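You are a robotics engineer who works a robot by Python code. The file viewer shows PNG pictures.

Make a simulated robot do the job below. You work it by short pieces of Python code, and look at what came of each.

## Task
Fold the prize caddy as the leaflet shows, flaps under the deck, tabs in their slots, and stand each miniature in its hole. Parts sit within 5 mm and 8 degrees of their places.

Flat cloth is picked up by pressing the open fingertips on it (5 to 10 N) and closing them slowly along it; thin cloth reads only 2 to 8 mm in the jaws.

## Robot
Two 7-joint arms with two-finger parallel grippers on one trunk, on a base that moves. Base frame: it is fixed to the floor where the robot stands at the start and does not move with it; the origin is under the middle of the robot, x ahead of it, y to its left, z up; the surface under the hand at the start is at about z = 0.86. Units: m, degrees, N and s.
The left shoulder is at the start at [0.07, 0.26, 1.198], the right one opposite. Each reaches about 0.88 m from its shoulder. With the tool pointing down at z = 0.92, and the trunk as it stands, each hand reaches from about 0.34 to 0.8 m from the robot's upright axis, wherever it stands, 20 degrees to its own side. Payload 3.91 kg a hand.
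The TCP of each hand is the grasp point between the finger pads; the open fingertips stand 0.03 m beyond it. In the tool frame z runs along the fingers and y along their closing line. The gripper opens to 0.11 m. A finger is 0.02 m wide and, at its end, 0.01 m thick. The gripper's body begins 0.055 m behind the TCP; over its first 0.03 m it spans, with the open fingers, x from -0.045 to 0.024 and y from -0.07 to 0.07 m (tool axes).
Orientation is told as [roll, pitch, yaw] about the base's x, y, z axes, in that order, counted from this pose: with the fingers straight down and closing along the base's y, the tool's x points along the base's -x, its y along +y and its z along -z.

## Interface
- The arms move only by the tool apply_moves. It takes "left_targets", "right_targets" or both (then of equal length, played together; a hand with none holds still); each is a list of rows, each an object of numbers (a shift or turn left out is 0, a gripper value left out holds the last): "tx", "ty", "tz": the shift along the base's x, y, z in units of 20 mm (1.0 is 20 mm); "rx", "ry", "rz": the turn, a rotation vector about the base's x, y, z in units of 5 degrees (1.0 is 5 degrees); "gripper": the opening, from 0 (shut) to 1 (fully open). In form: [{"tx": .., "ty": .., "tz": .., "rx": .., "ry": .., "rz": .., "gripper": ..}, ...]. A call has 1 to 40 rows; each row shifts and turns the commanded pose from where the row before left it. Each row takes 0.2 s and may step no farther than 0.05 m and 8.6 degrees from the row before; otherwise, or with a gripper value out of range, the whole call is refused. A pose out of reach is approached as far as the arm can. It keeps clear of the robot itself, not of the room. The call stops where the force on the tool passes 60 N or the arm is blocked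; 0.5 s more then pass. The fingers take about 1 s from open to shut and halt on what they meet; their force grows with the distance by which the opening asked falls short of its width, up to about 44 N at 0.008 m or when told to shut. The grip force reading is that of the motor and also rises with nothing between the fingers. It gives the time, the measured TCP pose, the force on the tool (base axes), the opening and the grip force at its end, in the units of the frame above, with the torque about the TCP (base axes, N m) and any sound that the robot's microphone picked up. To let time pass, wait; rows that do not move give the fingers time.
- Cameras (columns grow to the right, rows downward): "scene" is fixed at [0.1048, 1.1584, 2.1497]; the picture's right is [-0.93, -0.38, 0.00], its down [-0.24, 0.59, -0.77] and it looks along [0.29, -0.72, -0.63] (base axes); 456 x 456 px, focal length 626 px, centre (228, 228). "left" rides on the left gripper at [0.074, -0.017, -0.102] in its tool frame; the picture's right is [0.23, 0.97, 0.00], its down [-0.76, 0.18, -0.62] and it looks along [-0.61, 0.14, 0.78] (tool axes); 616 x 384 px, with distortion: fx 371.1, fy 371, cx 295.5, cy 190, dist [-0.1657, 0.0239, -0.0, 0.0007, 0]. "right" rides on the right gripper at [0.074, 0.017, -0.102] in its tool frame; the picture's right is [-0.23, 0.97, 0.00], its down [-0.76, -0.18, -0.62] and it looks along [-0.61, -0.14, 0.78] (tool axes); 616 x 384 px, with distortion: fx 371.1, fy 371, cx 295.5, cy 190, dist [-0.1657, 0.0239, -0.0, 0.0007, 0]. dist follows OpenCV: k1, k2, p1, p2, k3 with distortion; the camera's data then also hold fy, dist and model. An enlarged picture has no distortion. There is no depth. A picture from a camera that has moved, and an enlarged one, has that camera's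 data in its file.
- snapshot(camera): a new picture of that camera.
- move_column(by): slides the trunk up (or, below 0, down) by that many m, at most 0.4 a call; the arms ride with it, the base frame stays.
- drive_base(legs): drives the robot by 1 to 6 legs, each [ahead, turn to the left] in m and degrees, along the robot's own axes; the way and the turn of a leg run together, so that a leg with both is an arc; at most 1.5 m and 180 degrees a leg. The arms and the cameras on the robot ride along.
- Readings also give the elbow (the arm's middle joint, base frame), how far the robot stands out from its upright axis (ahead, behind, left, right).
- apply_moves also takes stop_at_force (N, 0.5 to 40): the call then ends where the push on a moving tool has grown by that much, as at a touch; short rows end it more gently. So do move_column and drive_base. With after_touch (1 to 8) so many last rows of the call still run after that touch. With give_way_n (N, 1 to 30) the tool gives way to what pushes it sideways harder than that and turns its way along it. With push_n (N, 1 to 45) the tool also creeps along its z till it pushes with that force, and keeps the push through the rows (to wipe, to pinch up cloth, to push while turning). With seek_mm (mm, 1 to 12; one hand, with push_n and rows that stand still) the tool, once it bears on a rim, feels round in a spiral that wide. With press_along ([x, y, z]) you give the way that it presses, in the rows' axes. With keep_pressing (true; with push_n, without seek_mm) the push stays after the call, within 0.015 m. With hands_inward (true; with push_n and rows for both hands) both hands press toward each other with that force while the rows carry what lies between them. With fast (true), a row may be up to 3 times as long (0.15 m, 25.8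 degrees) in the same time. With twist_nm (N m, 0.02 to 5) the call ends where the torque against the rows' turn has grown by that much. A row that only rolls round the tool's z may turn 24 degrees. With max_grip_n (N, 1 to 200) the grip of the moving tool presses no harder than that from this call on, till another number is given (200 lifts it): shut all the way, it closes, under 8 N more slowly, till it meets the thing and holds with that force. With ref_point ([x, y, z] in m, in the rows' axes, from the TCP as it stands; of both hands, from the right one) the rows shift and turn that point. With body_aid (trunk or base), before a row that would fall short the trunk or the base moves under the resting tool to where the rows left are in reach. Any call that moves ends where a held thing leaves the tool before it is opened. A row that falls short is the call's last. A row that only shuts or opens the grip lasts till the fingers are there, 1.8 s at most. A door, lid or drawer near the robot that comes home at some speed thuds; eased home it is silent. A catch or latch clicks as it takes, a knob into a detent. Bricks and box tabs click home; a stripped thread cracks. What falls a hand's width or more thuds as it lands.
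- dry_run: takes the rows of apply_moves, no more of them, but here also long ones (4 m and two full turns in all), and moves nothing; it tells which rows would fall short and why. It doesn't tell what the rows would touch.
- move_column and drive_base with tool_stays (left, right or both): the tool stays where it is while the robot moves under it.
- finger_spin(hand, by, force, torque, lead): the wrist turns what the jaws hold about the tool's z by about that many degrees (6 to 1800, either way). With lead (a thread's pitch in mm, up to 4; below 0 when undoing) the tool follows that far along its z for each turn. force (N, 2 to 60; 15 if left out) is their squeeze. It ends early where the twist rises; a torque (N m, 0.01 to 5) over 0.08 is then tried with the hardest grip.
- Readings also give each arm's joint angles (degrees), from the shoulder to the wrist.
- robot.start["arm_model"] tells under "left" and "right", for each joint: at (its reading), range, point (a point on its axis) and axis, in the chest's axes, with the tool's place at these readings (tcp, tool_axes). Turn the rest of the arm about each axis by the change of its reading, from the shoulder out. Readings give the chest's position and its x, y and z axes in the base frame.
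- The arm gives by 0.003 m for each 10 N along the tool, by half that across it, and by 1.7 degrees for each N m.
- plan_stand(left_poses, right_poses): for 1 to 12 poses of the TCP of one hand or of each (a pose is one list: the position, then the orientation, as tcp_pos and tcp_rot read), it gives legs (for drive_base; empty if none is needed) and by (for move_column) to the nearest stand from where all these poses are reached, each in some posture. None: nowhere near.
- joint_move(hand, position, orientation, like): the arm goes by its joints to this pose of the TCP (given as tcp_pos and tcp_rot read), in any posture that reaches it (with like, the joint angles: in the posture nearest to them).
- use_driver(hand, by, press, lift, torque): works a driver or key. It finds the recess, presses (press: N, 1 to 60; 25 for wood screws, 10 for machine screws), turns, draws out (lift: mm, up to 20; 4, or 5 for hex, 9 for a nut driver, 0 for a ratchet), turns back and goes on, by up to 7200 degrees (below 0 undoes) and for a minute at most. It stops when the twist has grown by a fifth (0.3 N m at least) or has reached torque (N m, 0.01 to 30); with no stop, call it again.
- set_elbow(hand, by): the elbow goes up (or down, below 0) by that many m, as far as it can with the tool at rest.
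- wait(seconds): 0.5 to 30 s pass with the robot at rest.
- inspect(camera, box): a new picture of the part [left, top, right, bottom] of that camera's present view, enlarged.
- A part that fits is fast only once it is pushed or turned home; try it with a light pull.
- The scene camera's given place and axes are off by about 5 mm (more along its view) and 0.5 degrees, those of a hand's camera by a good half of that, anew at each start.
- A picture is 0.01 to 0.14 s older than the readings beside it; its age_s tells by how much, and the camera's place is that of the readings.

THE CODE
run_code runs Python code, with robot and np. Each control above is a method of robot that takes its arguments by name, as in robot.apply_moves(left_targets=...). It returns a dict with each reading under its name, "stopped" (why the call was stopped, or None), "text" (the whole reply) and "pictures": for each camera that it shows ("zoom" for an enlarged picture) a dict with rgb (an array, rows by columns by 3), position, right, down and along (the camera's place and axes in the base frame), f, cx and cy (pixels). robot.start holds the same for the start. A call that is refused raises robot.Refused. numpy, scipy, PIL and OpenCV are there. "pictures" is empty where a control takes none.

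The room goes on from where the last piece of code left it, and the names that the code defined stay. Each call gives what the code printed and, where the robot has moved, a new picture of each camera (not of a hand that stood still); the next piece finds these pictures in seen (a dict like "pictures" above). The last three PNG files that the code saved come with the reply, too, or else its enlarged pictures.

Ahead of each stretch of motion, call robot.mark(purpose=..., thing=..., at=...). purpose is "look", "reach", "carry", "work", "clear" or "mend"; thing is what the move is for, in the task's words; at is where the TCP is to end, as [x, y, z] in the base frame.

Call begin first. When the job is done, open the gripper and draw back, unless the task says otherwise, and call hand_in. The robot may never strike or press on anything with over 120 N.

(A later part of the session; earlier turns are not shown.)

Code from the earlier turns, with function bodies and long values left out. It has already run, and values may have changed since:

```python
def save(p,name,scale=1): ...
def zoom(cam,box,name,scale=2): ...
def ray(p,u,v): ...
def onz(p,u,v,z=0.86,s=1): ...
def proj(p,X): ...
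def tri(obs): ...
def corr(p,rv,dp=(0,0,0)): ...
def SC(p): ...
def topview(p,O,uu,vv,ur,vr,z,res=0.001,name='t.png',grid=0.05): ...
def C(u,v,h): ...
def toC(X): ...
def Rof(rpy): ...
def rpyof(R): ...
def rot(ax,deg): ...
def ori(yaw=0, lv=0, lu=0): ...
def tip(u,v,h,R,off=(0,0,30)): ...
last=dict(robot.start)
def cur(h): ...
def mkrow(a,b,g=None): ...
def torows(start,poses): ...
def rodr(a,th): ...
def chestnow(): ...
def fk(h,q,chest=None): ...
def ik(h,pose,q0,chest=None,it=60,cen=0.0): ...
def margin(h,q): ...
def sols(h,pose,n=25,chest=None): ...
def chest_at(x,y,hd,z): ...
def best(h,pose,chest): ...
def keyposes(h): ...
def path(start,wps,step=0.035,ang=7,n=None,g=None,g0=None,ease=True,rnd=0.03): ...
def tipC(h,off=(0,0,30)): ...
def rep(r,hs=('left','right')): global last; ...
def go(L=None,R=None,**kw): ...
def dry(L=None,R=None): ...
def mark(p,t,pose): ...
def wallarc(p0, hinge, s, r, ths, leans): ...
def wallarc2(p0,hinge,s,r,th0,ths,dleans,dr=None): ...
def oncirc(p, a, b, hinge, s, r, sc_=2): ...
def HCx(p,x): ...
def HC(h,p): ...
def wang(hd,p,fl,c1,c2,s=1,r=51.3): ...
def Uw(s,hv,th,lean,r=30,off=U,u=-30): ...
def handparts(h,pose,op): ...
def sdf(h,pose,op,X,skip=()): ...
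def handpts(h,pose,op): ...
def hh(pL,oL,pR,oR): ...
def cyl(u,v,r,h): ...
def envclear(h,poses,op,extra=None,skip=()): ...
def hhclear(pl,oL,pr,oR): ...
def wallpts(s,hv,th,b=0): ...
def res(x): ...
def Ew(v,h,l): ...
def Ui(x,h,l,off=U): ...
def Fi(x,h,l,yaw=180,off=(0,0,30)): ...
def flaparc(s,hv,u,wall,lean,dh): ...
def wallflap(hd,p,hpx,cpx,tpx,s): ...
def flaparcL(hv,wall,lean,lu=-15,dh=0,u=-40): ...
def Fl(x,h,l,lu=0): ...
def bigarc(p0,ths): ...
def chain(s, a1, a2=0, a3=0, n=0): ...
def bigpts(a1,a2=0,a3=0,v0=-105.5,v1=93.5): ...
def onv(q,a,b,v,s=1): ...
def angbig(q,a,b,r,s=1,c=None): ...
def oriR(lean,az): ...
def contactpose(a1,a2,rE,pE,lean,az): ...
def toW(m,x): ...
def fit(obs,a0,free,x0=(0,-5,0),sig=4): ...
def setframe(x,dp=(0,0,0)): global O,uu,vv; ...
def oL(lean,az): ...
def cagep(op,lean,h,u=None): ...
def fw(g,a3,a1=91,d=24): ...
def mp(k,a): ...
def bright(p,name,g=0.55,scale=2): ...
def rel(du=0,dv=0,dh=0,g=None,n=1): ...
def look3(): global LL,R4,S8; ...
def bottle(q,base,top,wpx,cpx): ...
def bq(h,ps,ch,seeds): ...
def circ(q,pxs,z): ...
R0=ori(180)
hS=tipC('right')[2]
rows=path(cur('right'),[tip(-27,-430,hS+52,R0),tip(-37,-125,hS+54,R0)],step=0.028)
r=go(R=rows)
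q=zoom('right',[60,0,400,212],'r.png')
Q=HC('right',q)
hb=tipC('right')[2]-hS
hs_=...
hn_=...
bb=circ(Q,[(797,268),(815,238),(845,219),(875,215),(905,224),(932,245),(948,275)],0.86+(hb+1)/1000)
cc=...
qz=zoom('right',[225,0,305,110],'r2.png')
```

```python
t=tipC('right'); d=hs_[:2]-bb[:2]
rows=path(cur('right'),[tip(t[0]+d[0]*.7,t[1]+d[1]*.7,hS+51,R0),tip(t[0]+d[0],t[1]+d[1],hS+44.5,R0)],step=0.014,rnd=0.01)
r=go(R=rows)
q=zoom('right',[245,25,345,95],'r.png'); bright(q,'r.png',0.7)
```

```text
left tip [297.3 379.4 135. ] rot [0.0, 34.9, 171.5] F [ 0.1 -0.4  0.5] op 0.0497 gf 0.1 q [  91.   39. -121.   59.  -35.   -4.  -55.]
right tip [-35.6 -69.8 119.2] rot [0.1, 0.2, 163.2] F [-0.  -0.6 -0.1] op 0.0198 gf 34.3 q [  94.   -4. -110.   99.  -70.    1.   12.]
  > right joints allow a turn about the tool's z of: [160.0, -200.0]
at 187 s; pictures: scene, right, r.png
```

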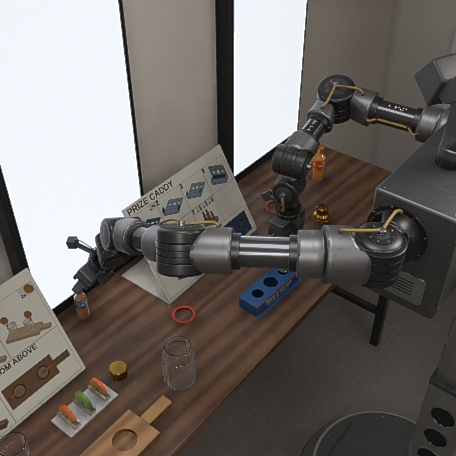

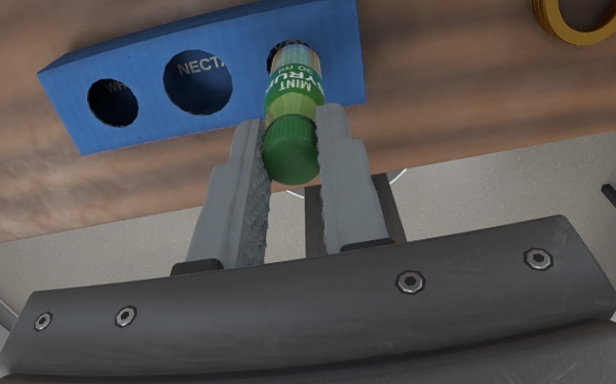

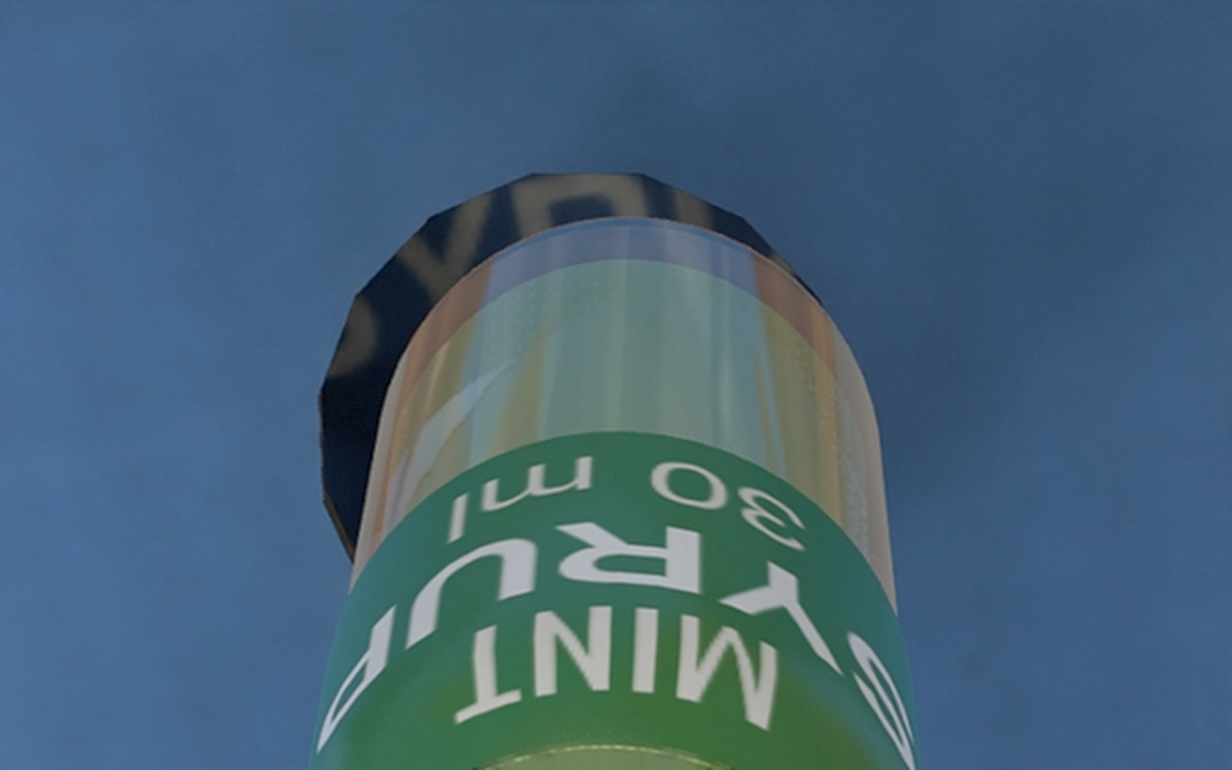

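```python
from scipy.optimize import least_squares
def circr(Q,px,h,rad):
    P=np.array([toC(onz(Q,a,b,0.86+h/1000,2))[:2] for a,b in px])
    c0=circ(Q,px,0.86+h/1000)[:2]
    s=least_squares(lambda c:np.linalg.norm(P-c,axis=1)-rad,c0)
    return s.x
Q=HC('right',q); hb=tipC('right')[2]-hS
ph=[(324,502),(319,393),(356,294),(429,218),(531,174),(643,174),(742,218),(818,300)]
pb=[(387,390),(415,330),(470,272),(540,232),(620,217),(700,227),(770,260),(830,320),(865,385)]
print(hb,circ(Q,ph,0.9003),circr(Q,ph,40.3,14.85),circ(Q,pb,0.86+(hb+1)/1000),circr(Q,pb,hb+1,13.5))
d=circr(Q,ph,40.3,14.85)-circr(Q,pb,hb+1,13.5); print(d)
```

```text
45.199817230012215 [-35.8857 -67.2477  14.9215] [-35.7952 -67.2343] [-35.817  -69.5694  13.5581] [-35.7455 -69.5852]
[-0.0497  2.3509]
at 187 s; pictures: none, as the robot has not moved
```

```python
rows=rel(d[0],d[1],-1)+rel(0,0,-1.5)+rel(0,0,-2)+rel(0,0,-3)+[rel(0,0,-4.5)[0]]*7+rel(0,0,-3)+rel(0,0,-1.5)+rel(0,0,-1)+rel(0,0,-1)
r=robot.apply_moves(right_targets=rows,stop_at_force=2.5); rep(r,('right',))
print(tipC('right')[2]-hS)
q=zoom('right',[200,0,400,130],'r.png'); bright(q,'r.png',0.7)
```

```text
STOPPED stopped in row 6 (right hand): the force on the tool changed by as much as was asked; the commanded pose now lies on the row's line, as far along as the tool got
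right tip [-37.2 -65.7 112.8] rot [0.1, 0.2, 163.2] F [-0.3 -0.1  0. ] op 0.0198 gf 34.6 q [  93.   -4. -110.   98.  -70.    0.   11.]
  > right joints allow a turn about the tool's z of: [160.0, -200.0]
  > stopped in row 6 (right hand): the force on the tool changed by as much as was asked; the commanded pose now lies on the row's line, as far along as the tool got
38.799817230012025
at 188 s; pictures: scene, right, r.png
```

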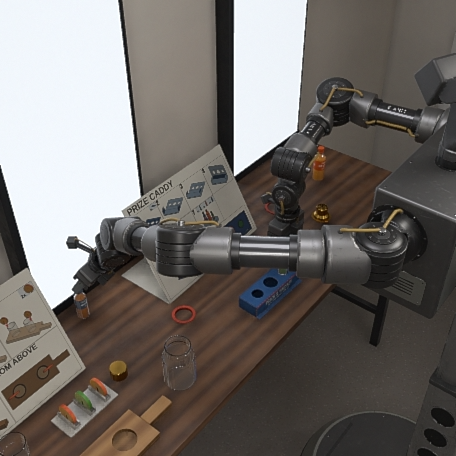

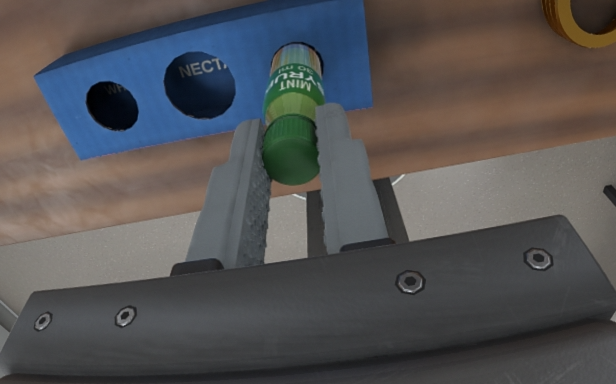

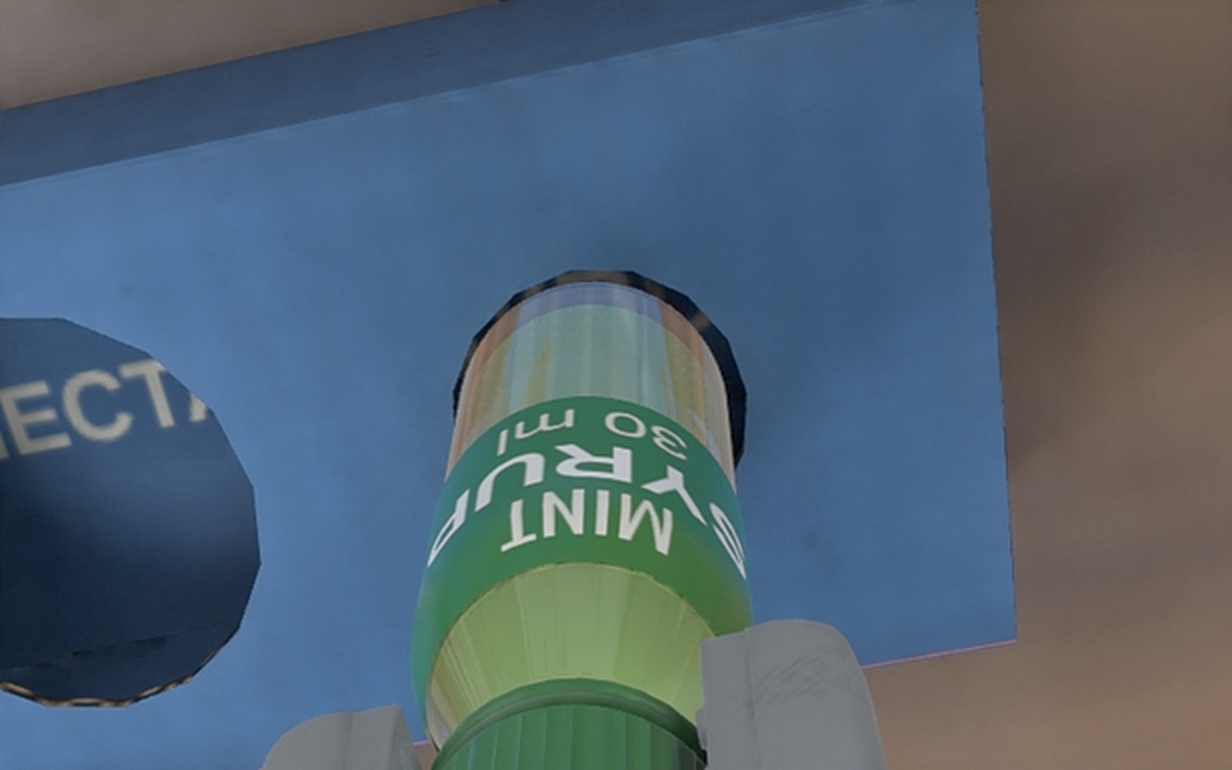

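```python
q=zoom('right',[245,25,345,95],'r.png'); bright(q,'r.png',0.7)
qs=zoom('scene',[232,252,308,328],'s.png')
```

```text
at 188 s; pictures: r.png, s.png
```

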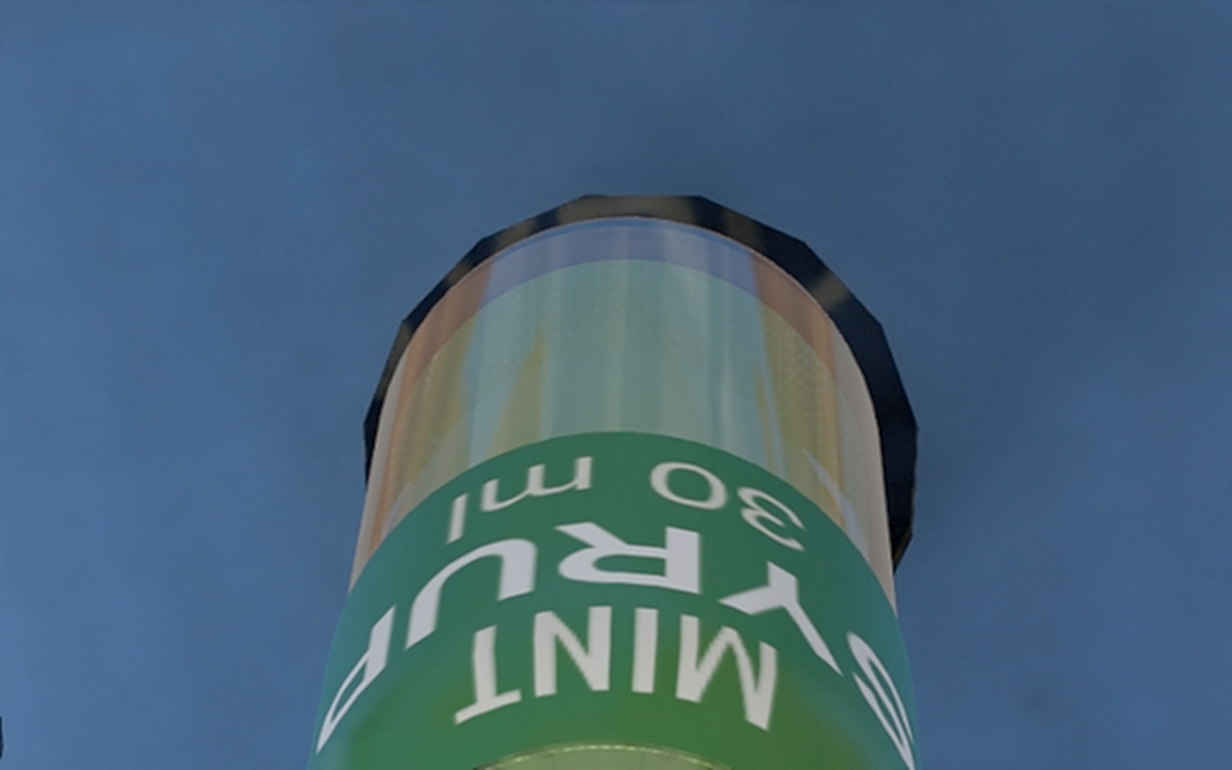

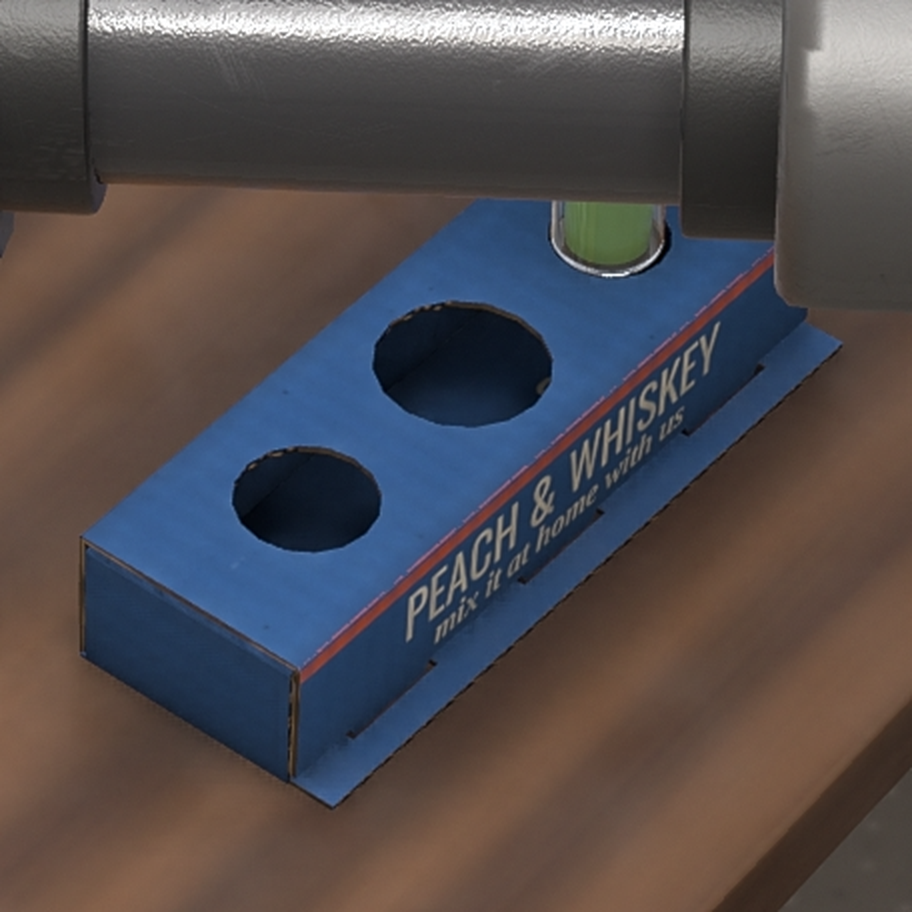

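```python
Q=HC('right',q); hb=tipC('right')[2]-hS
ph=[(363,426),(402,323),(479,240),(585,195),(700,196),(804,241),(881,324),(918,428),(912,537)]
pb=[(387,390),(415,330),(470,272),(540,232),(620,216),(700,227),(770,260),(830,320),(865,385)]
d=circr(Q,ph,40.3,14.85)-circr(Q,pb,hb+1,13.5); print(circ(Q,ph,0.9003),circ(Q,pb,0.86+(hb+1)/1000),d)
d=np.clip(d,-1,1)
rows=rel(d[0],d[1],0)+rel(0,0,-1)+rel(0,0,-2)+rel(0,0,-3)+[rel(0,0,-4.5)[0]]*6+rel(0,0,-3)+rel(0,0,-1.5)+rel(0,0,-1)+rel(0,0,-1)+rel(0,0,-1)
r=robot.apply_moves(right_targets=rows,stop_at_force=3); rep(r,('right',))
print(tipC('right')[2]-hS)
q=zoom('right',[200,0,400,130],'r.png'); bright(q,'r.png',0.7)
qs=zoom('scene',[232,252,308,328],'s.png')
```

```text
[-35.406  -66.6821  14.9575] [-35.2229 -65.9799  13.4687] [-0.0225 -0.7672]
STOPPED stopped in row 4 (right hand): the force on the tool changed by as much as was asked; the commanded pose now lies on the row's line, as far along as the tool got
right tip [-36.9 -66.3 111. ] rot [0.1, 0.2, 163.4] F [ 0.3 -0.7  0.2] op 0.0198 gf 34.9 q [  93.   -4. -110.   98.  -70.    0.   11.]
  > right joints allow a turn about the tool's z of: [160.0, -200.0]
  > stopped in row 4 (right hand): the force on the tool changed by as much as was asked; the commanded pose now lies on the row's line, as far along as the tool got
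36.999817230012
at 190 s; pictures: scene, r.png, s.png
```

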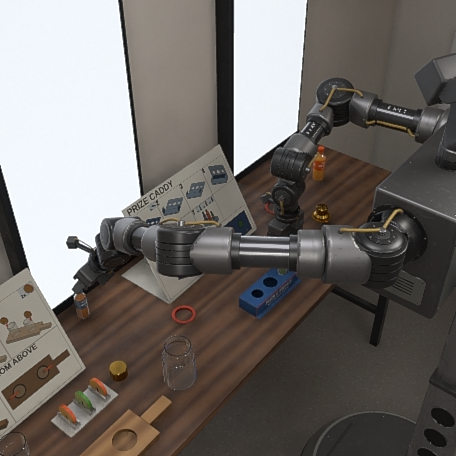

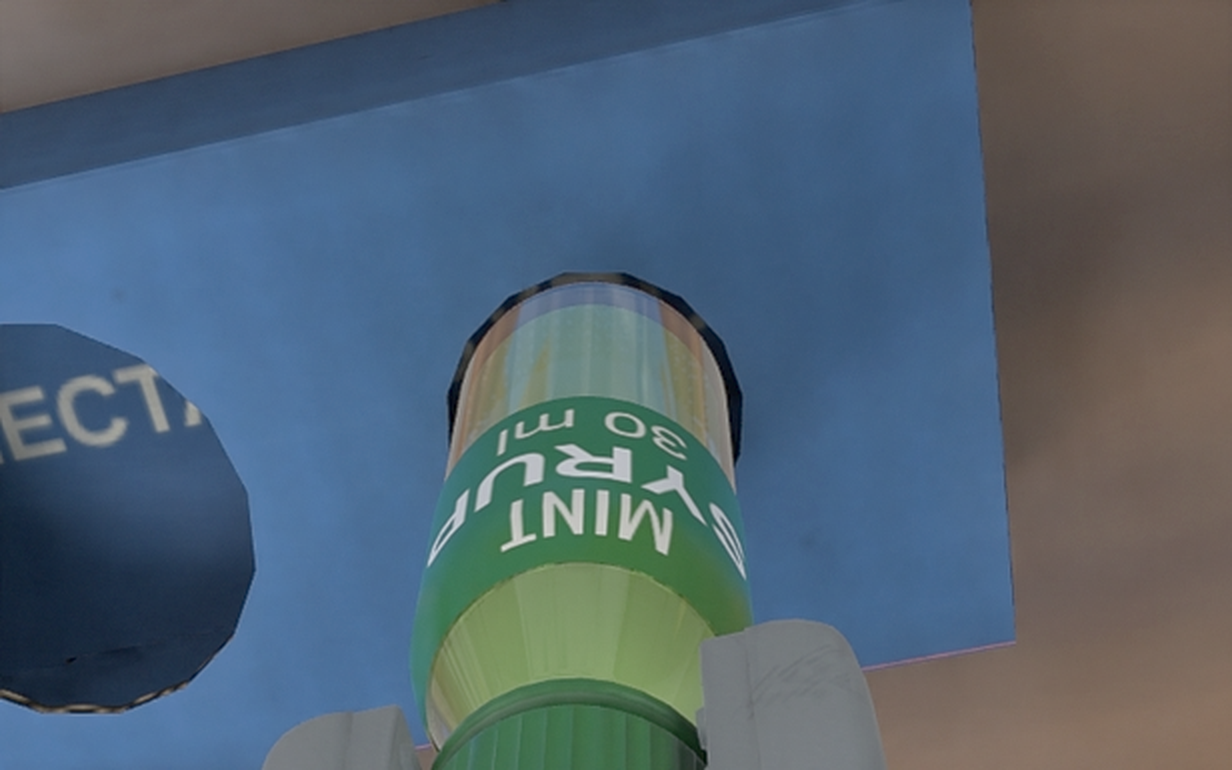

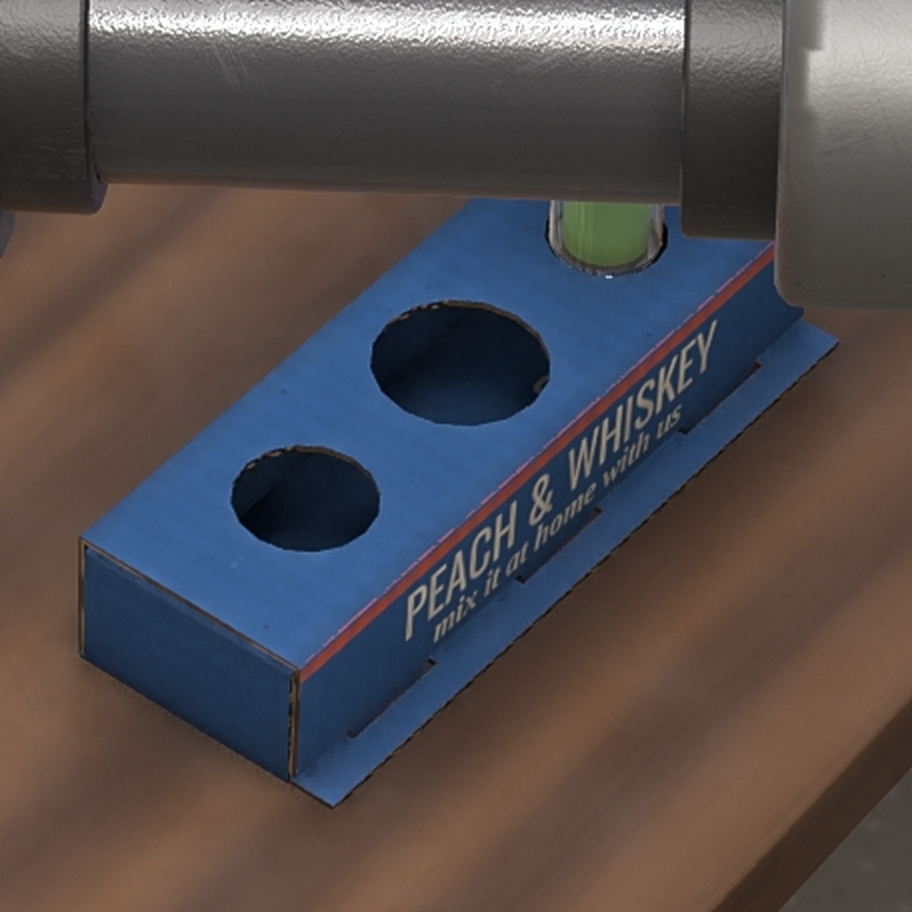

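```python
rows=rel(-0.3,0,-1.5)+rel(0,0,-3)+[rel(0,0,-4.5)[0]]*6+rel(0,0,-3)+rel(0,0,-1.5)+rel(0,0,-1)+rel(0,0,-1)+rel(0,0,-1)
r=robot.apply_moves(right_targets=rows,stop_at_force=4); rep(r,('right',))
print(tipC('right')[2]-hS)
q=zoom('right',[200,0,400,130],'r.png'); bright(q,'r.png',0.7)
qs=zoom('scene',[232,252,308,328],'s.png')
```

```text
STOPPED stopped in row 12 (right hand): the force on the tool changed by as much as was asked; the commanded pose now lies on the row's line, as far along as the tool got
right tip [-35.9 -67.3  76. ] rot [0.1, 0.2, 163.4] F [-0.5 -0.9  0.7] op 0.0198 gf 34.8 q [  89.   -5. -112.   95.  -68.   -3.    9.]
  > right joints allow a turn about the tool's z of: [160.0, -190.0]
  > stopped in row 12 (right hand): the force on the tool changed by as much as was asked; the commanded pose now lies on the row's line, as far along as the tool got
1.9998172300120842
at 193 s; pictures: scene, right, r.png, s.png
```

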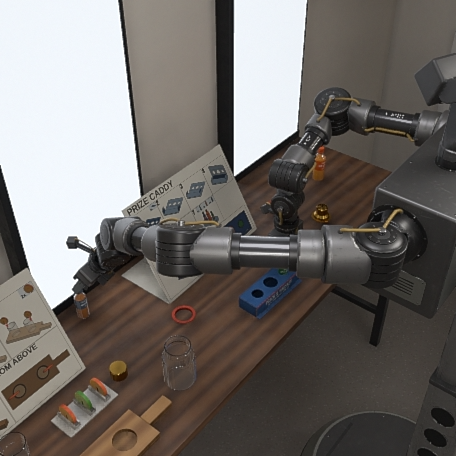

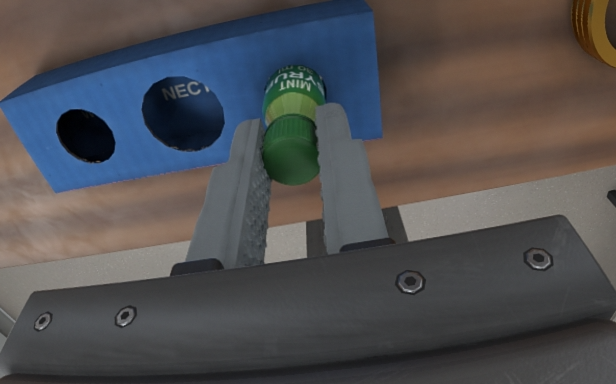

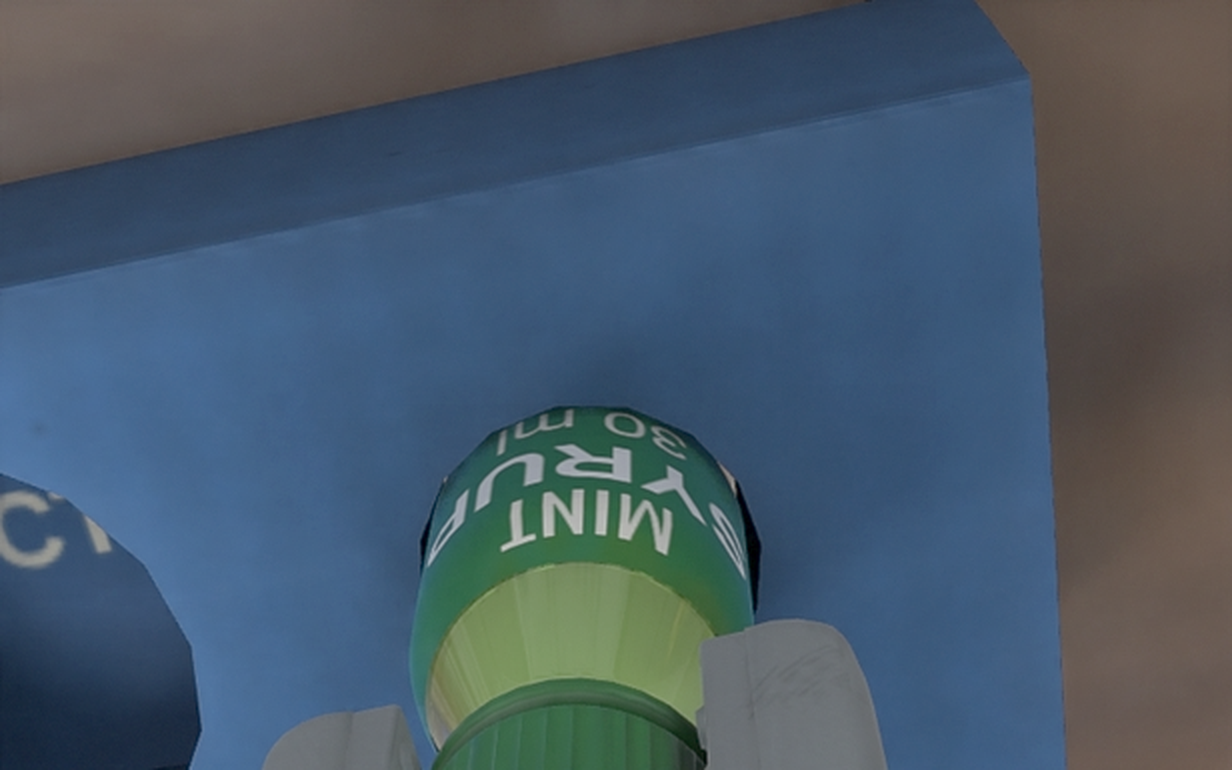

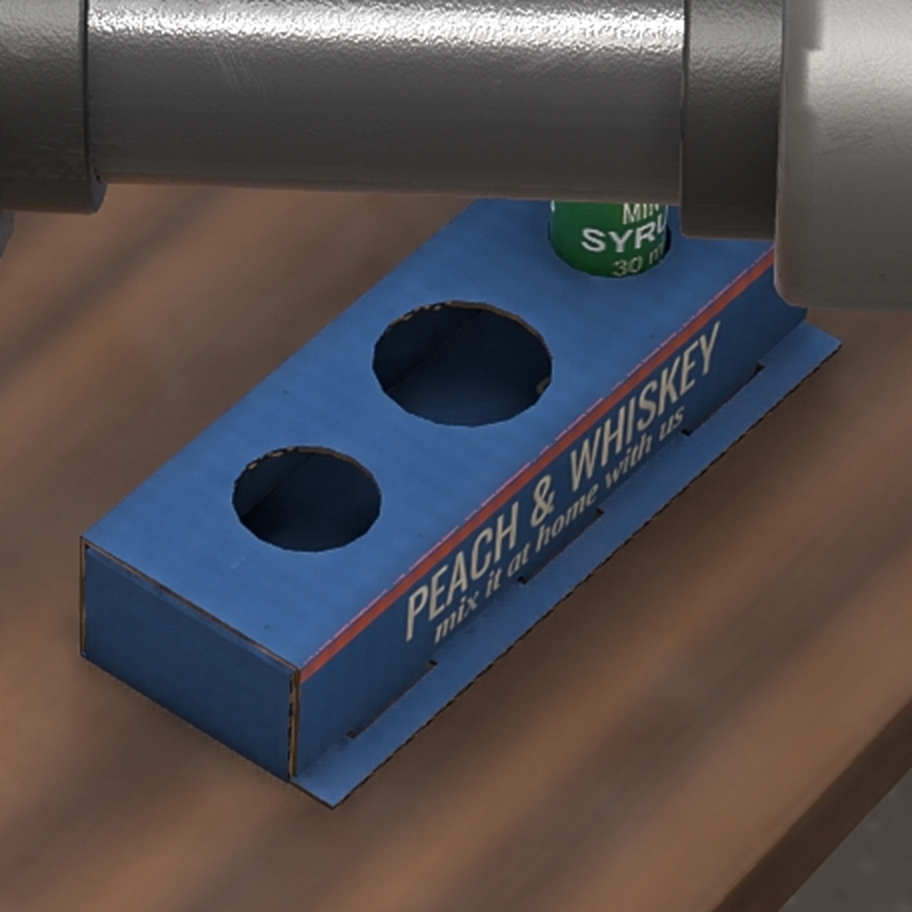

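```python
S_=SC(robot.snapshot(camera='scene')['pictures']['scene'])
print([np.round(toC(onz(S_,a,b,0.86,2))) for a,b in [(600,275),(783,343)]])
qs=zoom('scene',[280,110,400,230],'s.png')
wps=[tip(-36,-67.3,122,R0),tip(20,-330,160,R0),tip(163,-583,165,R0),tip(163,-583,148,R0)]
rows=path(cur('right'),wps,step=0.04,rnd=0.02)
print(len(rows),dry(R=rows),envclear('right',rows,45,skip=('syrup',)))
print([np.round(toC(p[0])-[0,0,30]) for p in rows[:6]])
print(toC(np.array(last['right_elbow'])),toC(np.array([0.1778, -0.6199, 1.3778])))
```

```text
[array([ 369., -769.,   -0.]), array([ -22., -778.,   -0.])]
dry: every row is in reach
right clear {'nectar': (13, 'finger', 17)}
18 True None
[array([-36., -67.,  88.]), array([-35., -70., 113.]), array([-29., -98., 126.]), array([ -21., -136.,  132.]), array([ -13., -174.,  137.]), array([  -5., -212.,  143.])]
[ -30.0938 -281.9175  462.    ] [-165.4553 -626.66    517.8   ]
at 193 s; pictures: scene, s.png
```

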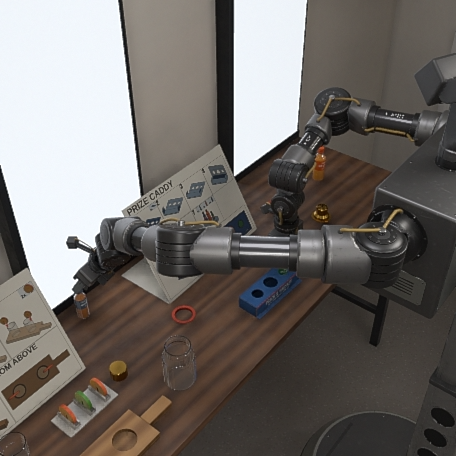

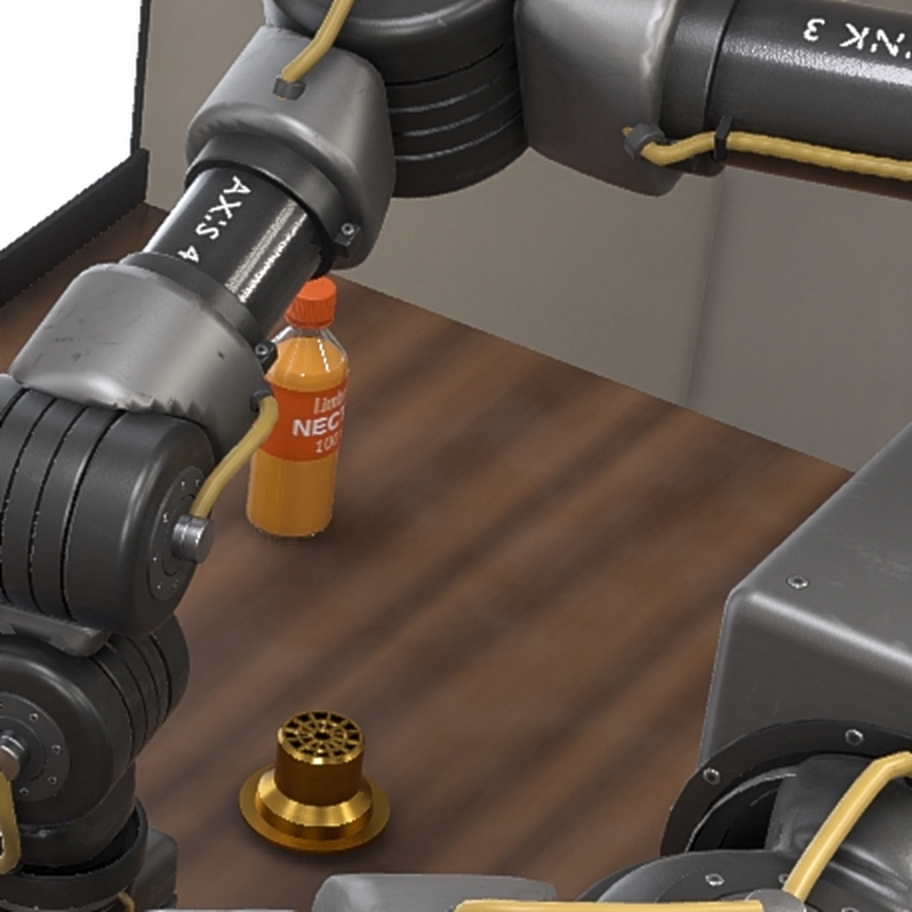

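```python
mark('clear','syrup miniature',cur('right'))
r=robot.apply_moves(right_targets=rel(g=46)); rep(r,('right',))
if r['right_opening']>0.04:
    mark('reach','nectar miniature',tip(163,-583,105,R0))
    rows=path(cur('right'),wps,step=0.04,rnd=0.02)
    r=go(R=rows)
    q=zoom('right',[200,0,400,150],'r.png')
```

```text
right tip [-35.7 -67.1  75.8] rot [0.1, 0.2, 163.4] F [-0.2 -0.9 -0.4] op 0.0461 gf 0.0 q [  89.   -5. -113.   95.  -68.   -3.    9.]
  > left_mean force: [-0.03, -0.11, 0.02]
  > right_mean force: [0.12, 0.15, 0.53]
  > right joints allow a turn about the tool's z of: [160.0, -190.0]
left tip [297.3 378.7 135.5] rot [0.0, 34.9, 171.5] F [0.3 0.1 0.4] op 0.0497 gf 0.1 q [  91.   39. -121.   59.  -35.   -4.  -55.]
right tip [ 164.5 -583.9  147.7] rot [0.1, -0.4, 163.8] F [ 0.5 -0.3 -0.6] op 0.0461 gf 0.0 q [  96.   31. -134.   40.  -66.   34.  -76.]
  > right joints allow a turn about the tool's z of: [270.0, -100.0]
at 197 s; pictures: scene, right, r.png
```

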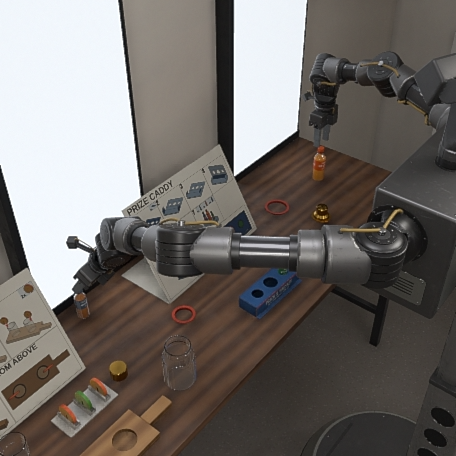

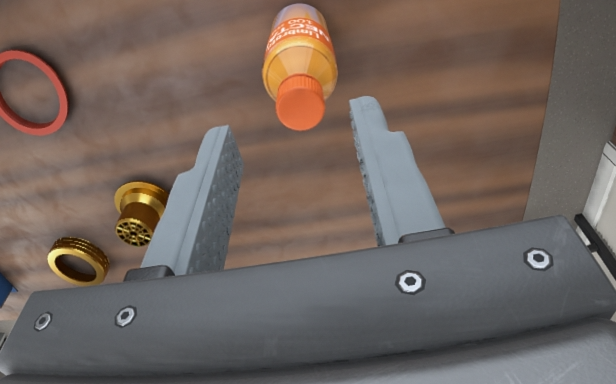

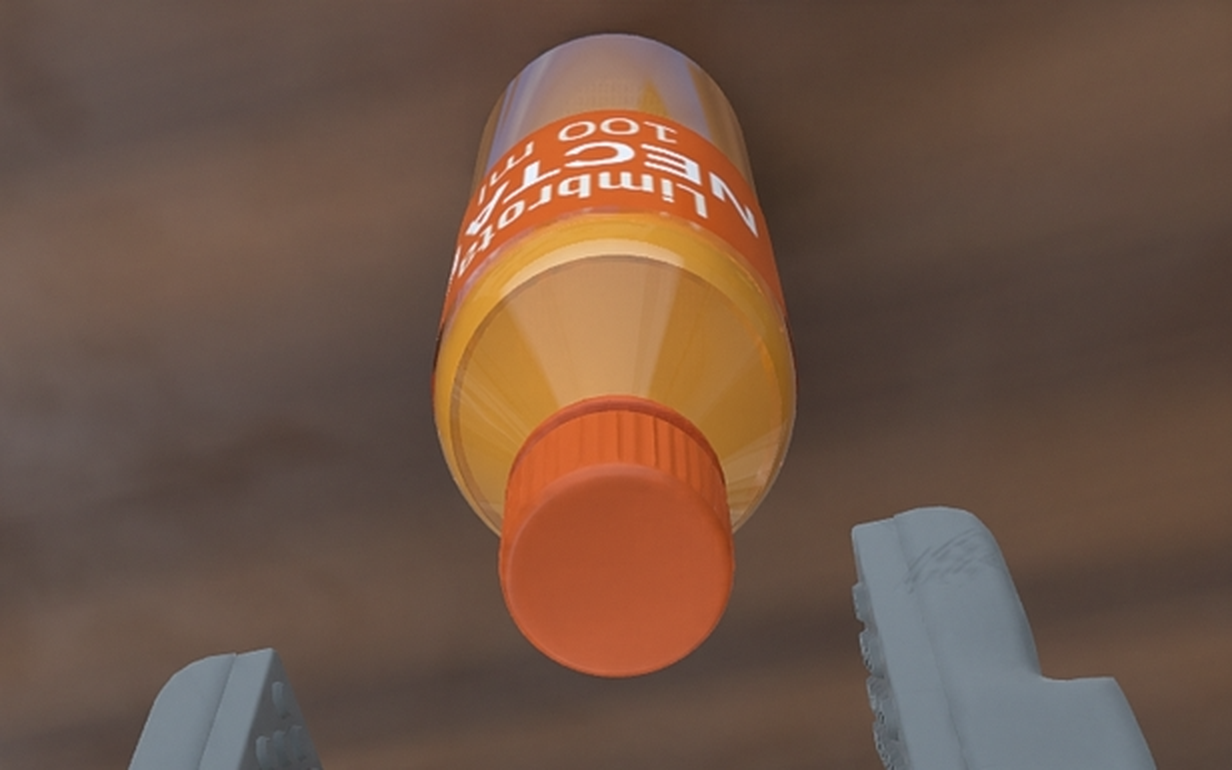

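```python
Q=HC('right',q)
sets={'captop':([(500,572),(520,512),(570,471),(625,462),(685,482),(725,530),(732,585),(700,645),(625,677),(560,662),(515,620)],(121,125,129)),
'capbot':([(506,490),(525,441),(570,405),(620,395),(675,413),(712,450),(727,495)],(105,110,115)),
'shoulder':([(451,420),(470,335),(520,272),(610,238),(700,265),(755,325),(782,410),(770,480),(465,480)],(85,90,95)),
'base':([(486,125),(512,82),(555,47),(612,33),(670,47),(712,78),(738,120)],(1,))}
for k,(px,hh) in sets.items():
    for h in hh: print(k,h,circ(Q,px,0.86+h/1000))
qs=zoom('scene',[300,138,340,186],'s.png')
```

```text
captop 121 [ 160.2578 -584.994    11.1279]
captop 125 [ 162.2043 -585.4134   10.8392]
captop 129 [ 164.1509 -585.8329   10.5506]
capbot 105 [ 160.12   -584.869    11.3381]
capbot 110 [ 162.3285 -585.3477   11.0051]
capbot 115 [ 164.5371 -585.8264   10.6721]
shoulder 85 [ 161.3406 -585.2807   18.5651]
shoulder 90 [ 163.2849 -585.6983   18.0771]
shoulder 95 [ 165.2291 -586.1159   17.5891]
base 1 [ 163.1968 -585.5045   20.0535]
at 197 s; pictures: s.png
```

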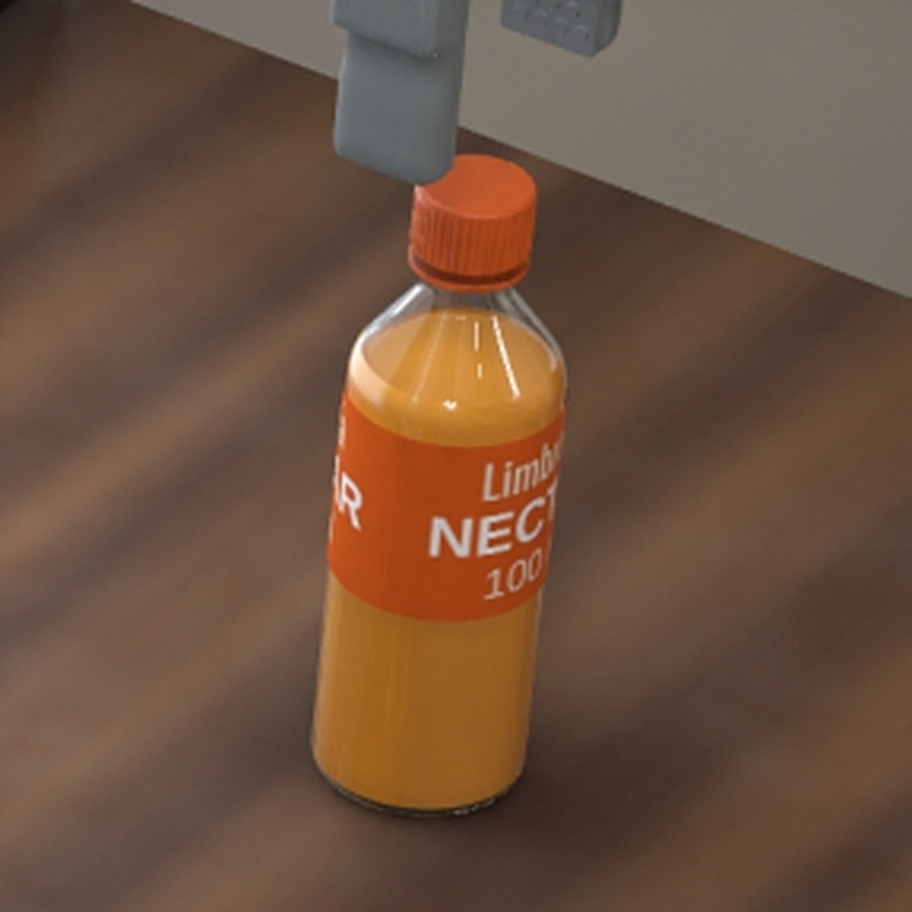

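```python
g2=tip(162.6,-585.5,106,R0)
r=go(R=path(cur('right'),[g2],step=0.012))
q=zoom('right',[200,10,400,190],'r.png')
```

```text
left tip [297.3 379.  135.3] rot [0.0, 34.9, 171.5] F [-0.4 -1.2 -0.1] op 0.0497 gf 0.0 q [  91.   39. -121.   59.  -35.   -4.  -55.]
right tip [ 160.7 -585.5  107.5] rot [-0.3, 0.0, 163.4] F [ 0.5  0.  -0.1] op 0.0461 gf 0.0 q [  92.   31. -132.   39.  -62.   32.  -75.]
  > right joints allow a turn about the tool's z of: [270.0, -110.0]
at 199 s; pictures: scene, right, r.png
```

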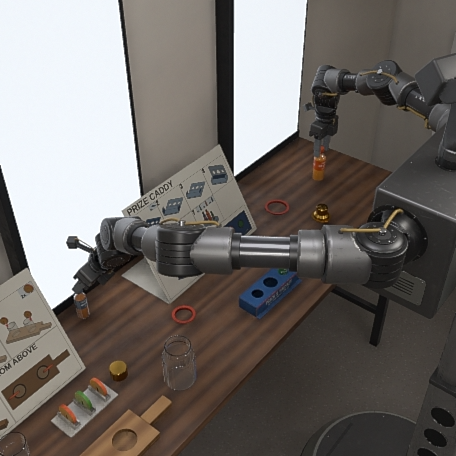

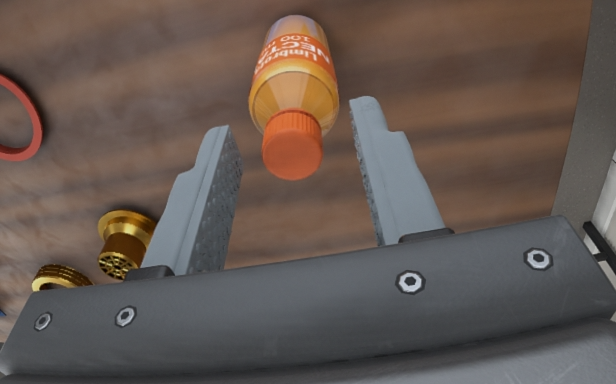

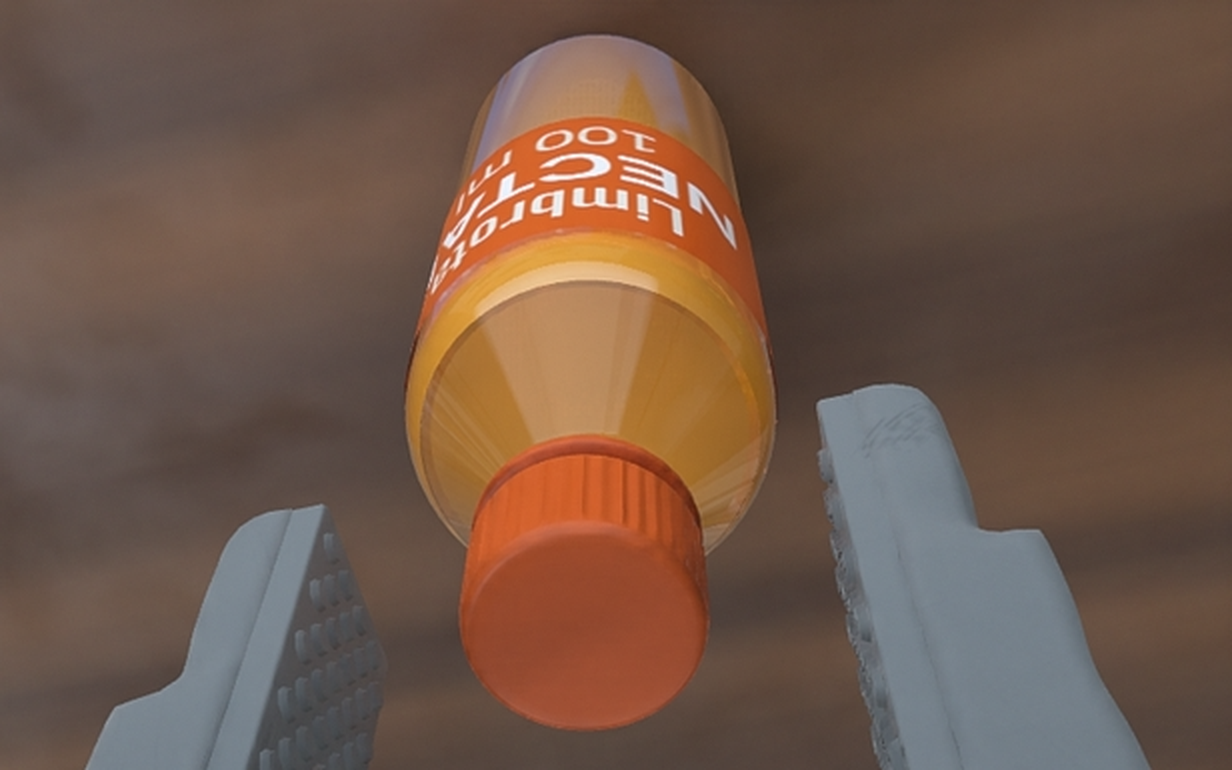

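```python
Q=HC('right',q)
px=[(460,620),(485,562),(540,526),(600,521),(665,548),(703,600),(703,655),(660,712),(590,729),(520,713),(475,670)]
for h in (124,126,128): print(h,circ(Q,px,0.86+h/1000))
print('base',circ(Q,[(474,128),(500,83),(545,47),(600,35),(655,48),(698,80),(724,125)],0.861))
for a,b in [(323,505),(386,665),(818,401)]:
    print(toC(onz(Q,a,b,0.86+0.1075,2)))
```

```text
124 [ 159.9407 -585.0281   11.0418]
126 [ 161.2091 -585.3787   10.8448]
128 [ 162.4774 -585.7294   10.6478]
base [ 161.1625 -585.5143   20.1545]
[ 169.2499 -561.0551  107.5   ]
[ 150.0555 -560.9683  107.5   ]
[ 168.9008 -608.9918  107.5   ]
at 199 s; pictures: none, as the robot has not moved
```

```python
r=robot.apply_moves(right_targets=rel(1.4,-0.3,-2.2)+rel(g=0),max_grip_n=40); rep(r,('right',))
gN=cur('right'); hN=tipC('right')[2]
qa=zoom('right',[200,10,400,190],'ra.png')
if 0.016<r['right_opening']<0.024:
    mark('carry','nectar miniature',tip(-33,-10,hN+1.6,R0))
    r=robot.apply_moves(right_targets=rel(0,0,2)+rel(0,0,5)+rel(0,0,7)+rel(0,0,5)); rep(r,('right',))
    qb=zoom('right',[200,10,400,190],'rb.png')
```

```text
right tip [ 161.5 -585.7  104.4] rot [0.1, 0.3, 163.2] F [ 0.1  0.4 -0.7] op 0.0205 gf 44.1 q [  91.   31. -132.   39.  -62.   32.  -75.]
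  > right joints allow a turn about the tool's z of: [270.0, -110.0]
right tip [ 162.1 -586.4  124.6] rot [0.0, 0.4, 163.2] F [ 0.2  1.  -1.5] op 0.0205 gf 43.7 q [  94.   32. -132.   41.  -64.   31.  -75.]
  > right joints allow a turn about the tool's z of: [270.0, -110.0]
at 201 s; pictures: scene, right, ra.png, rb.png
```

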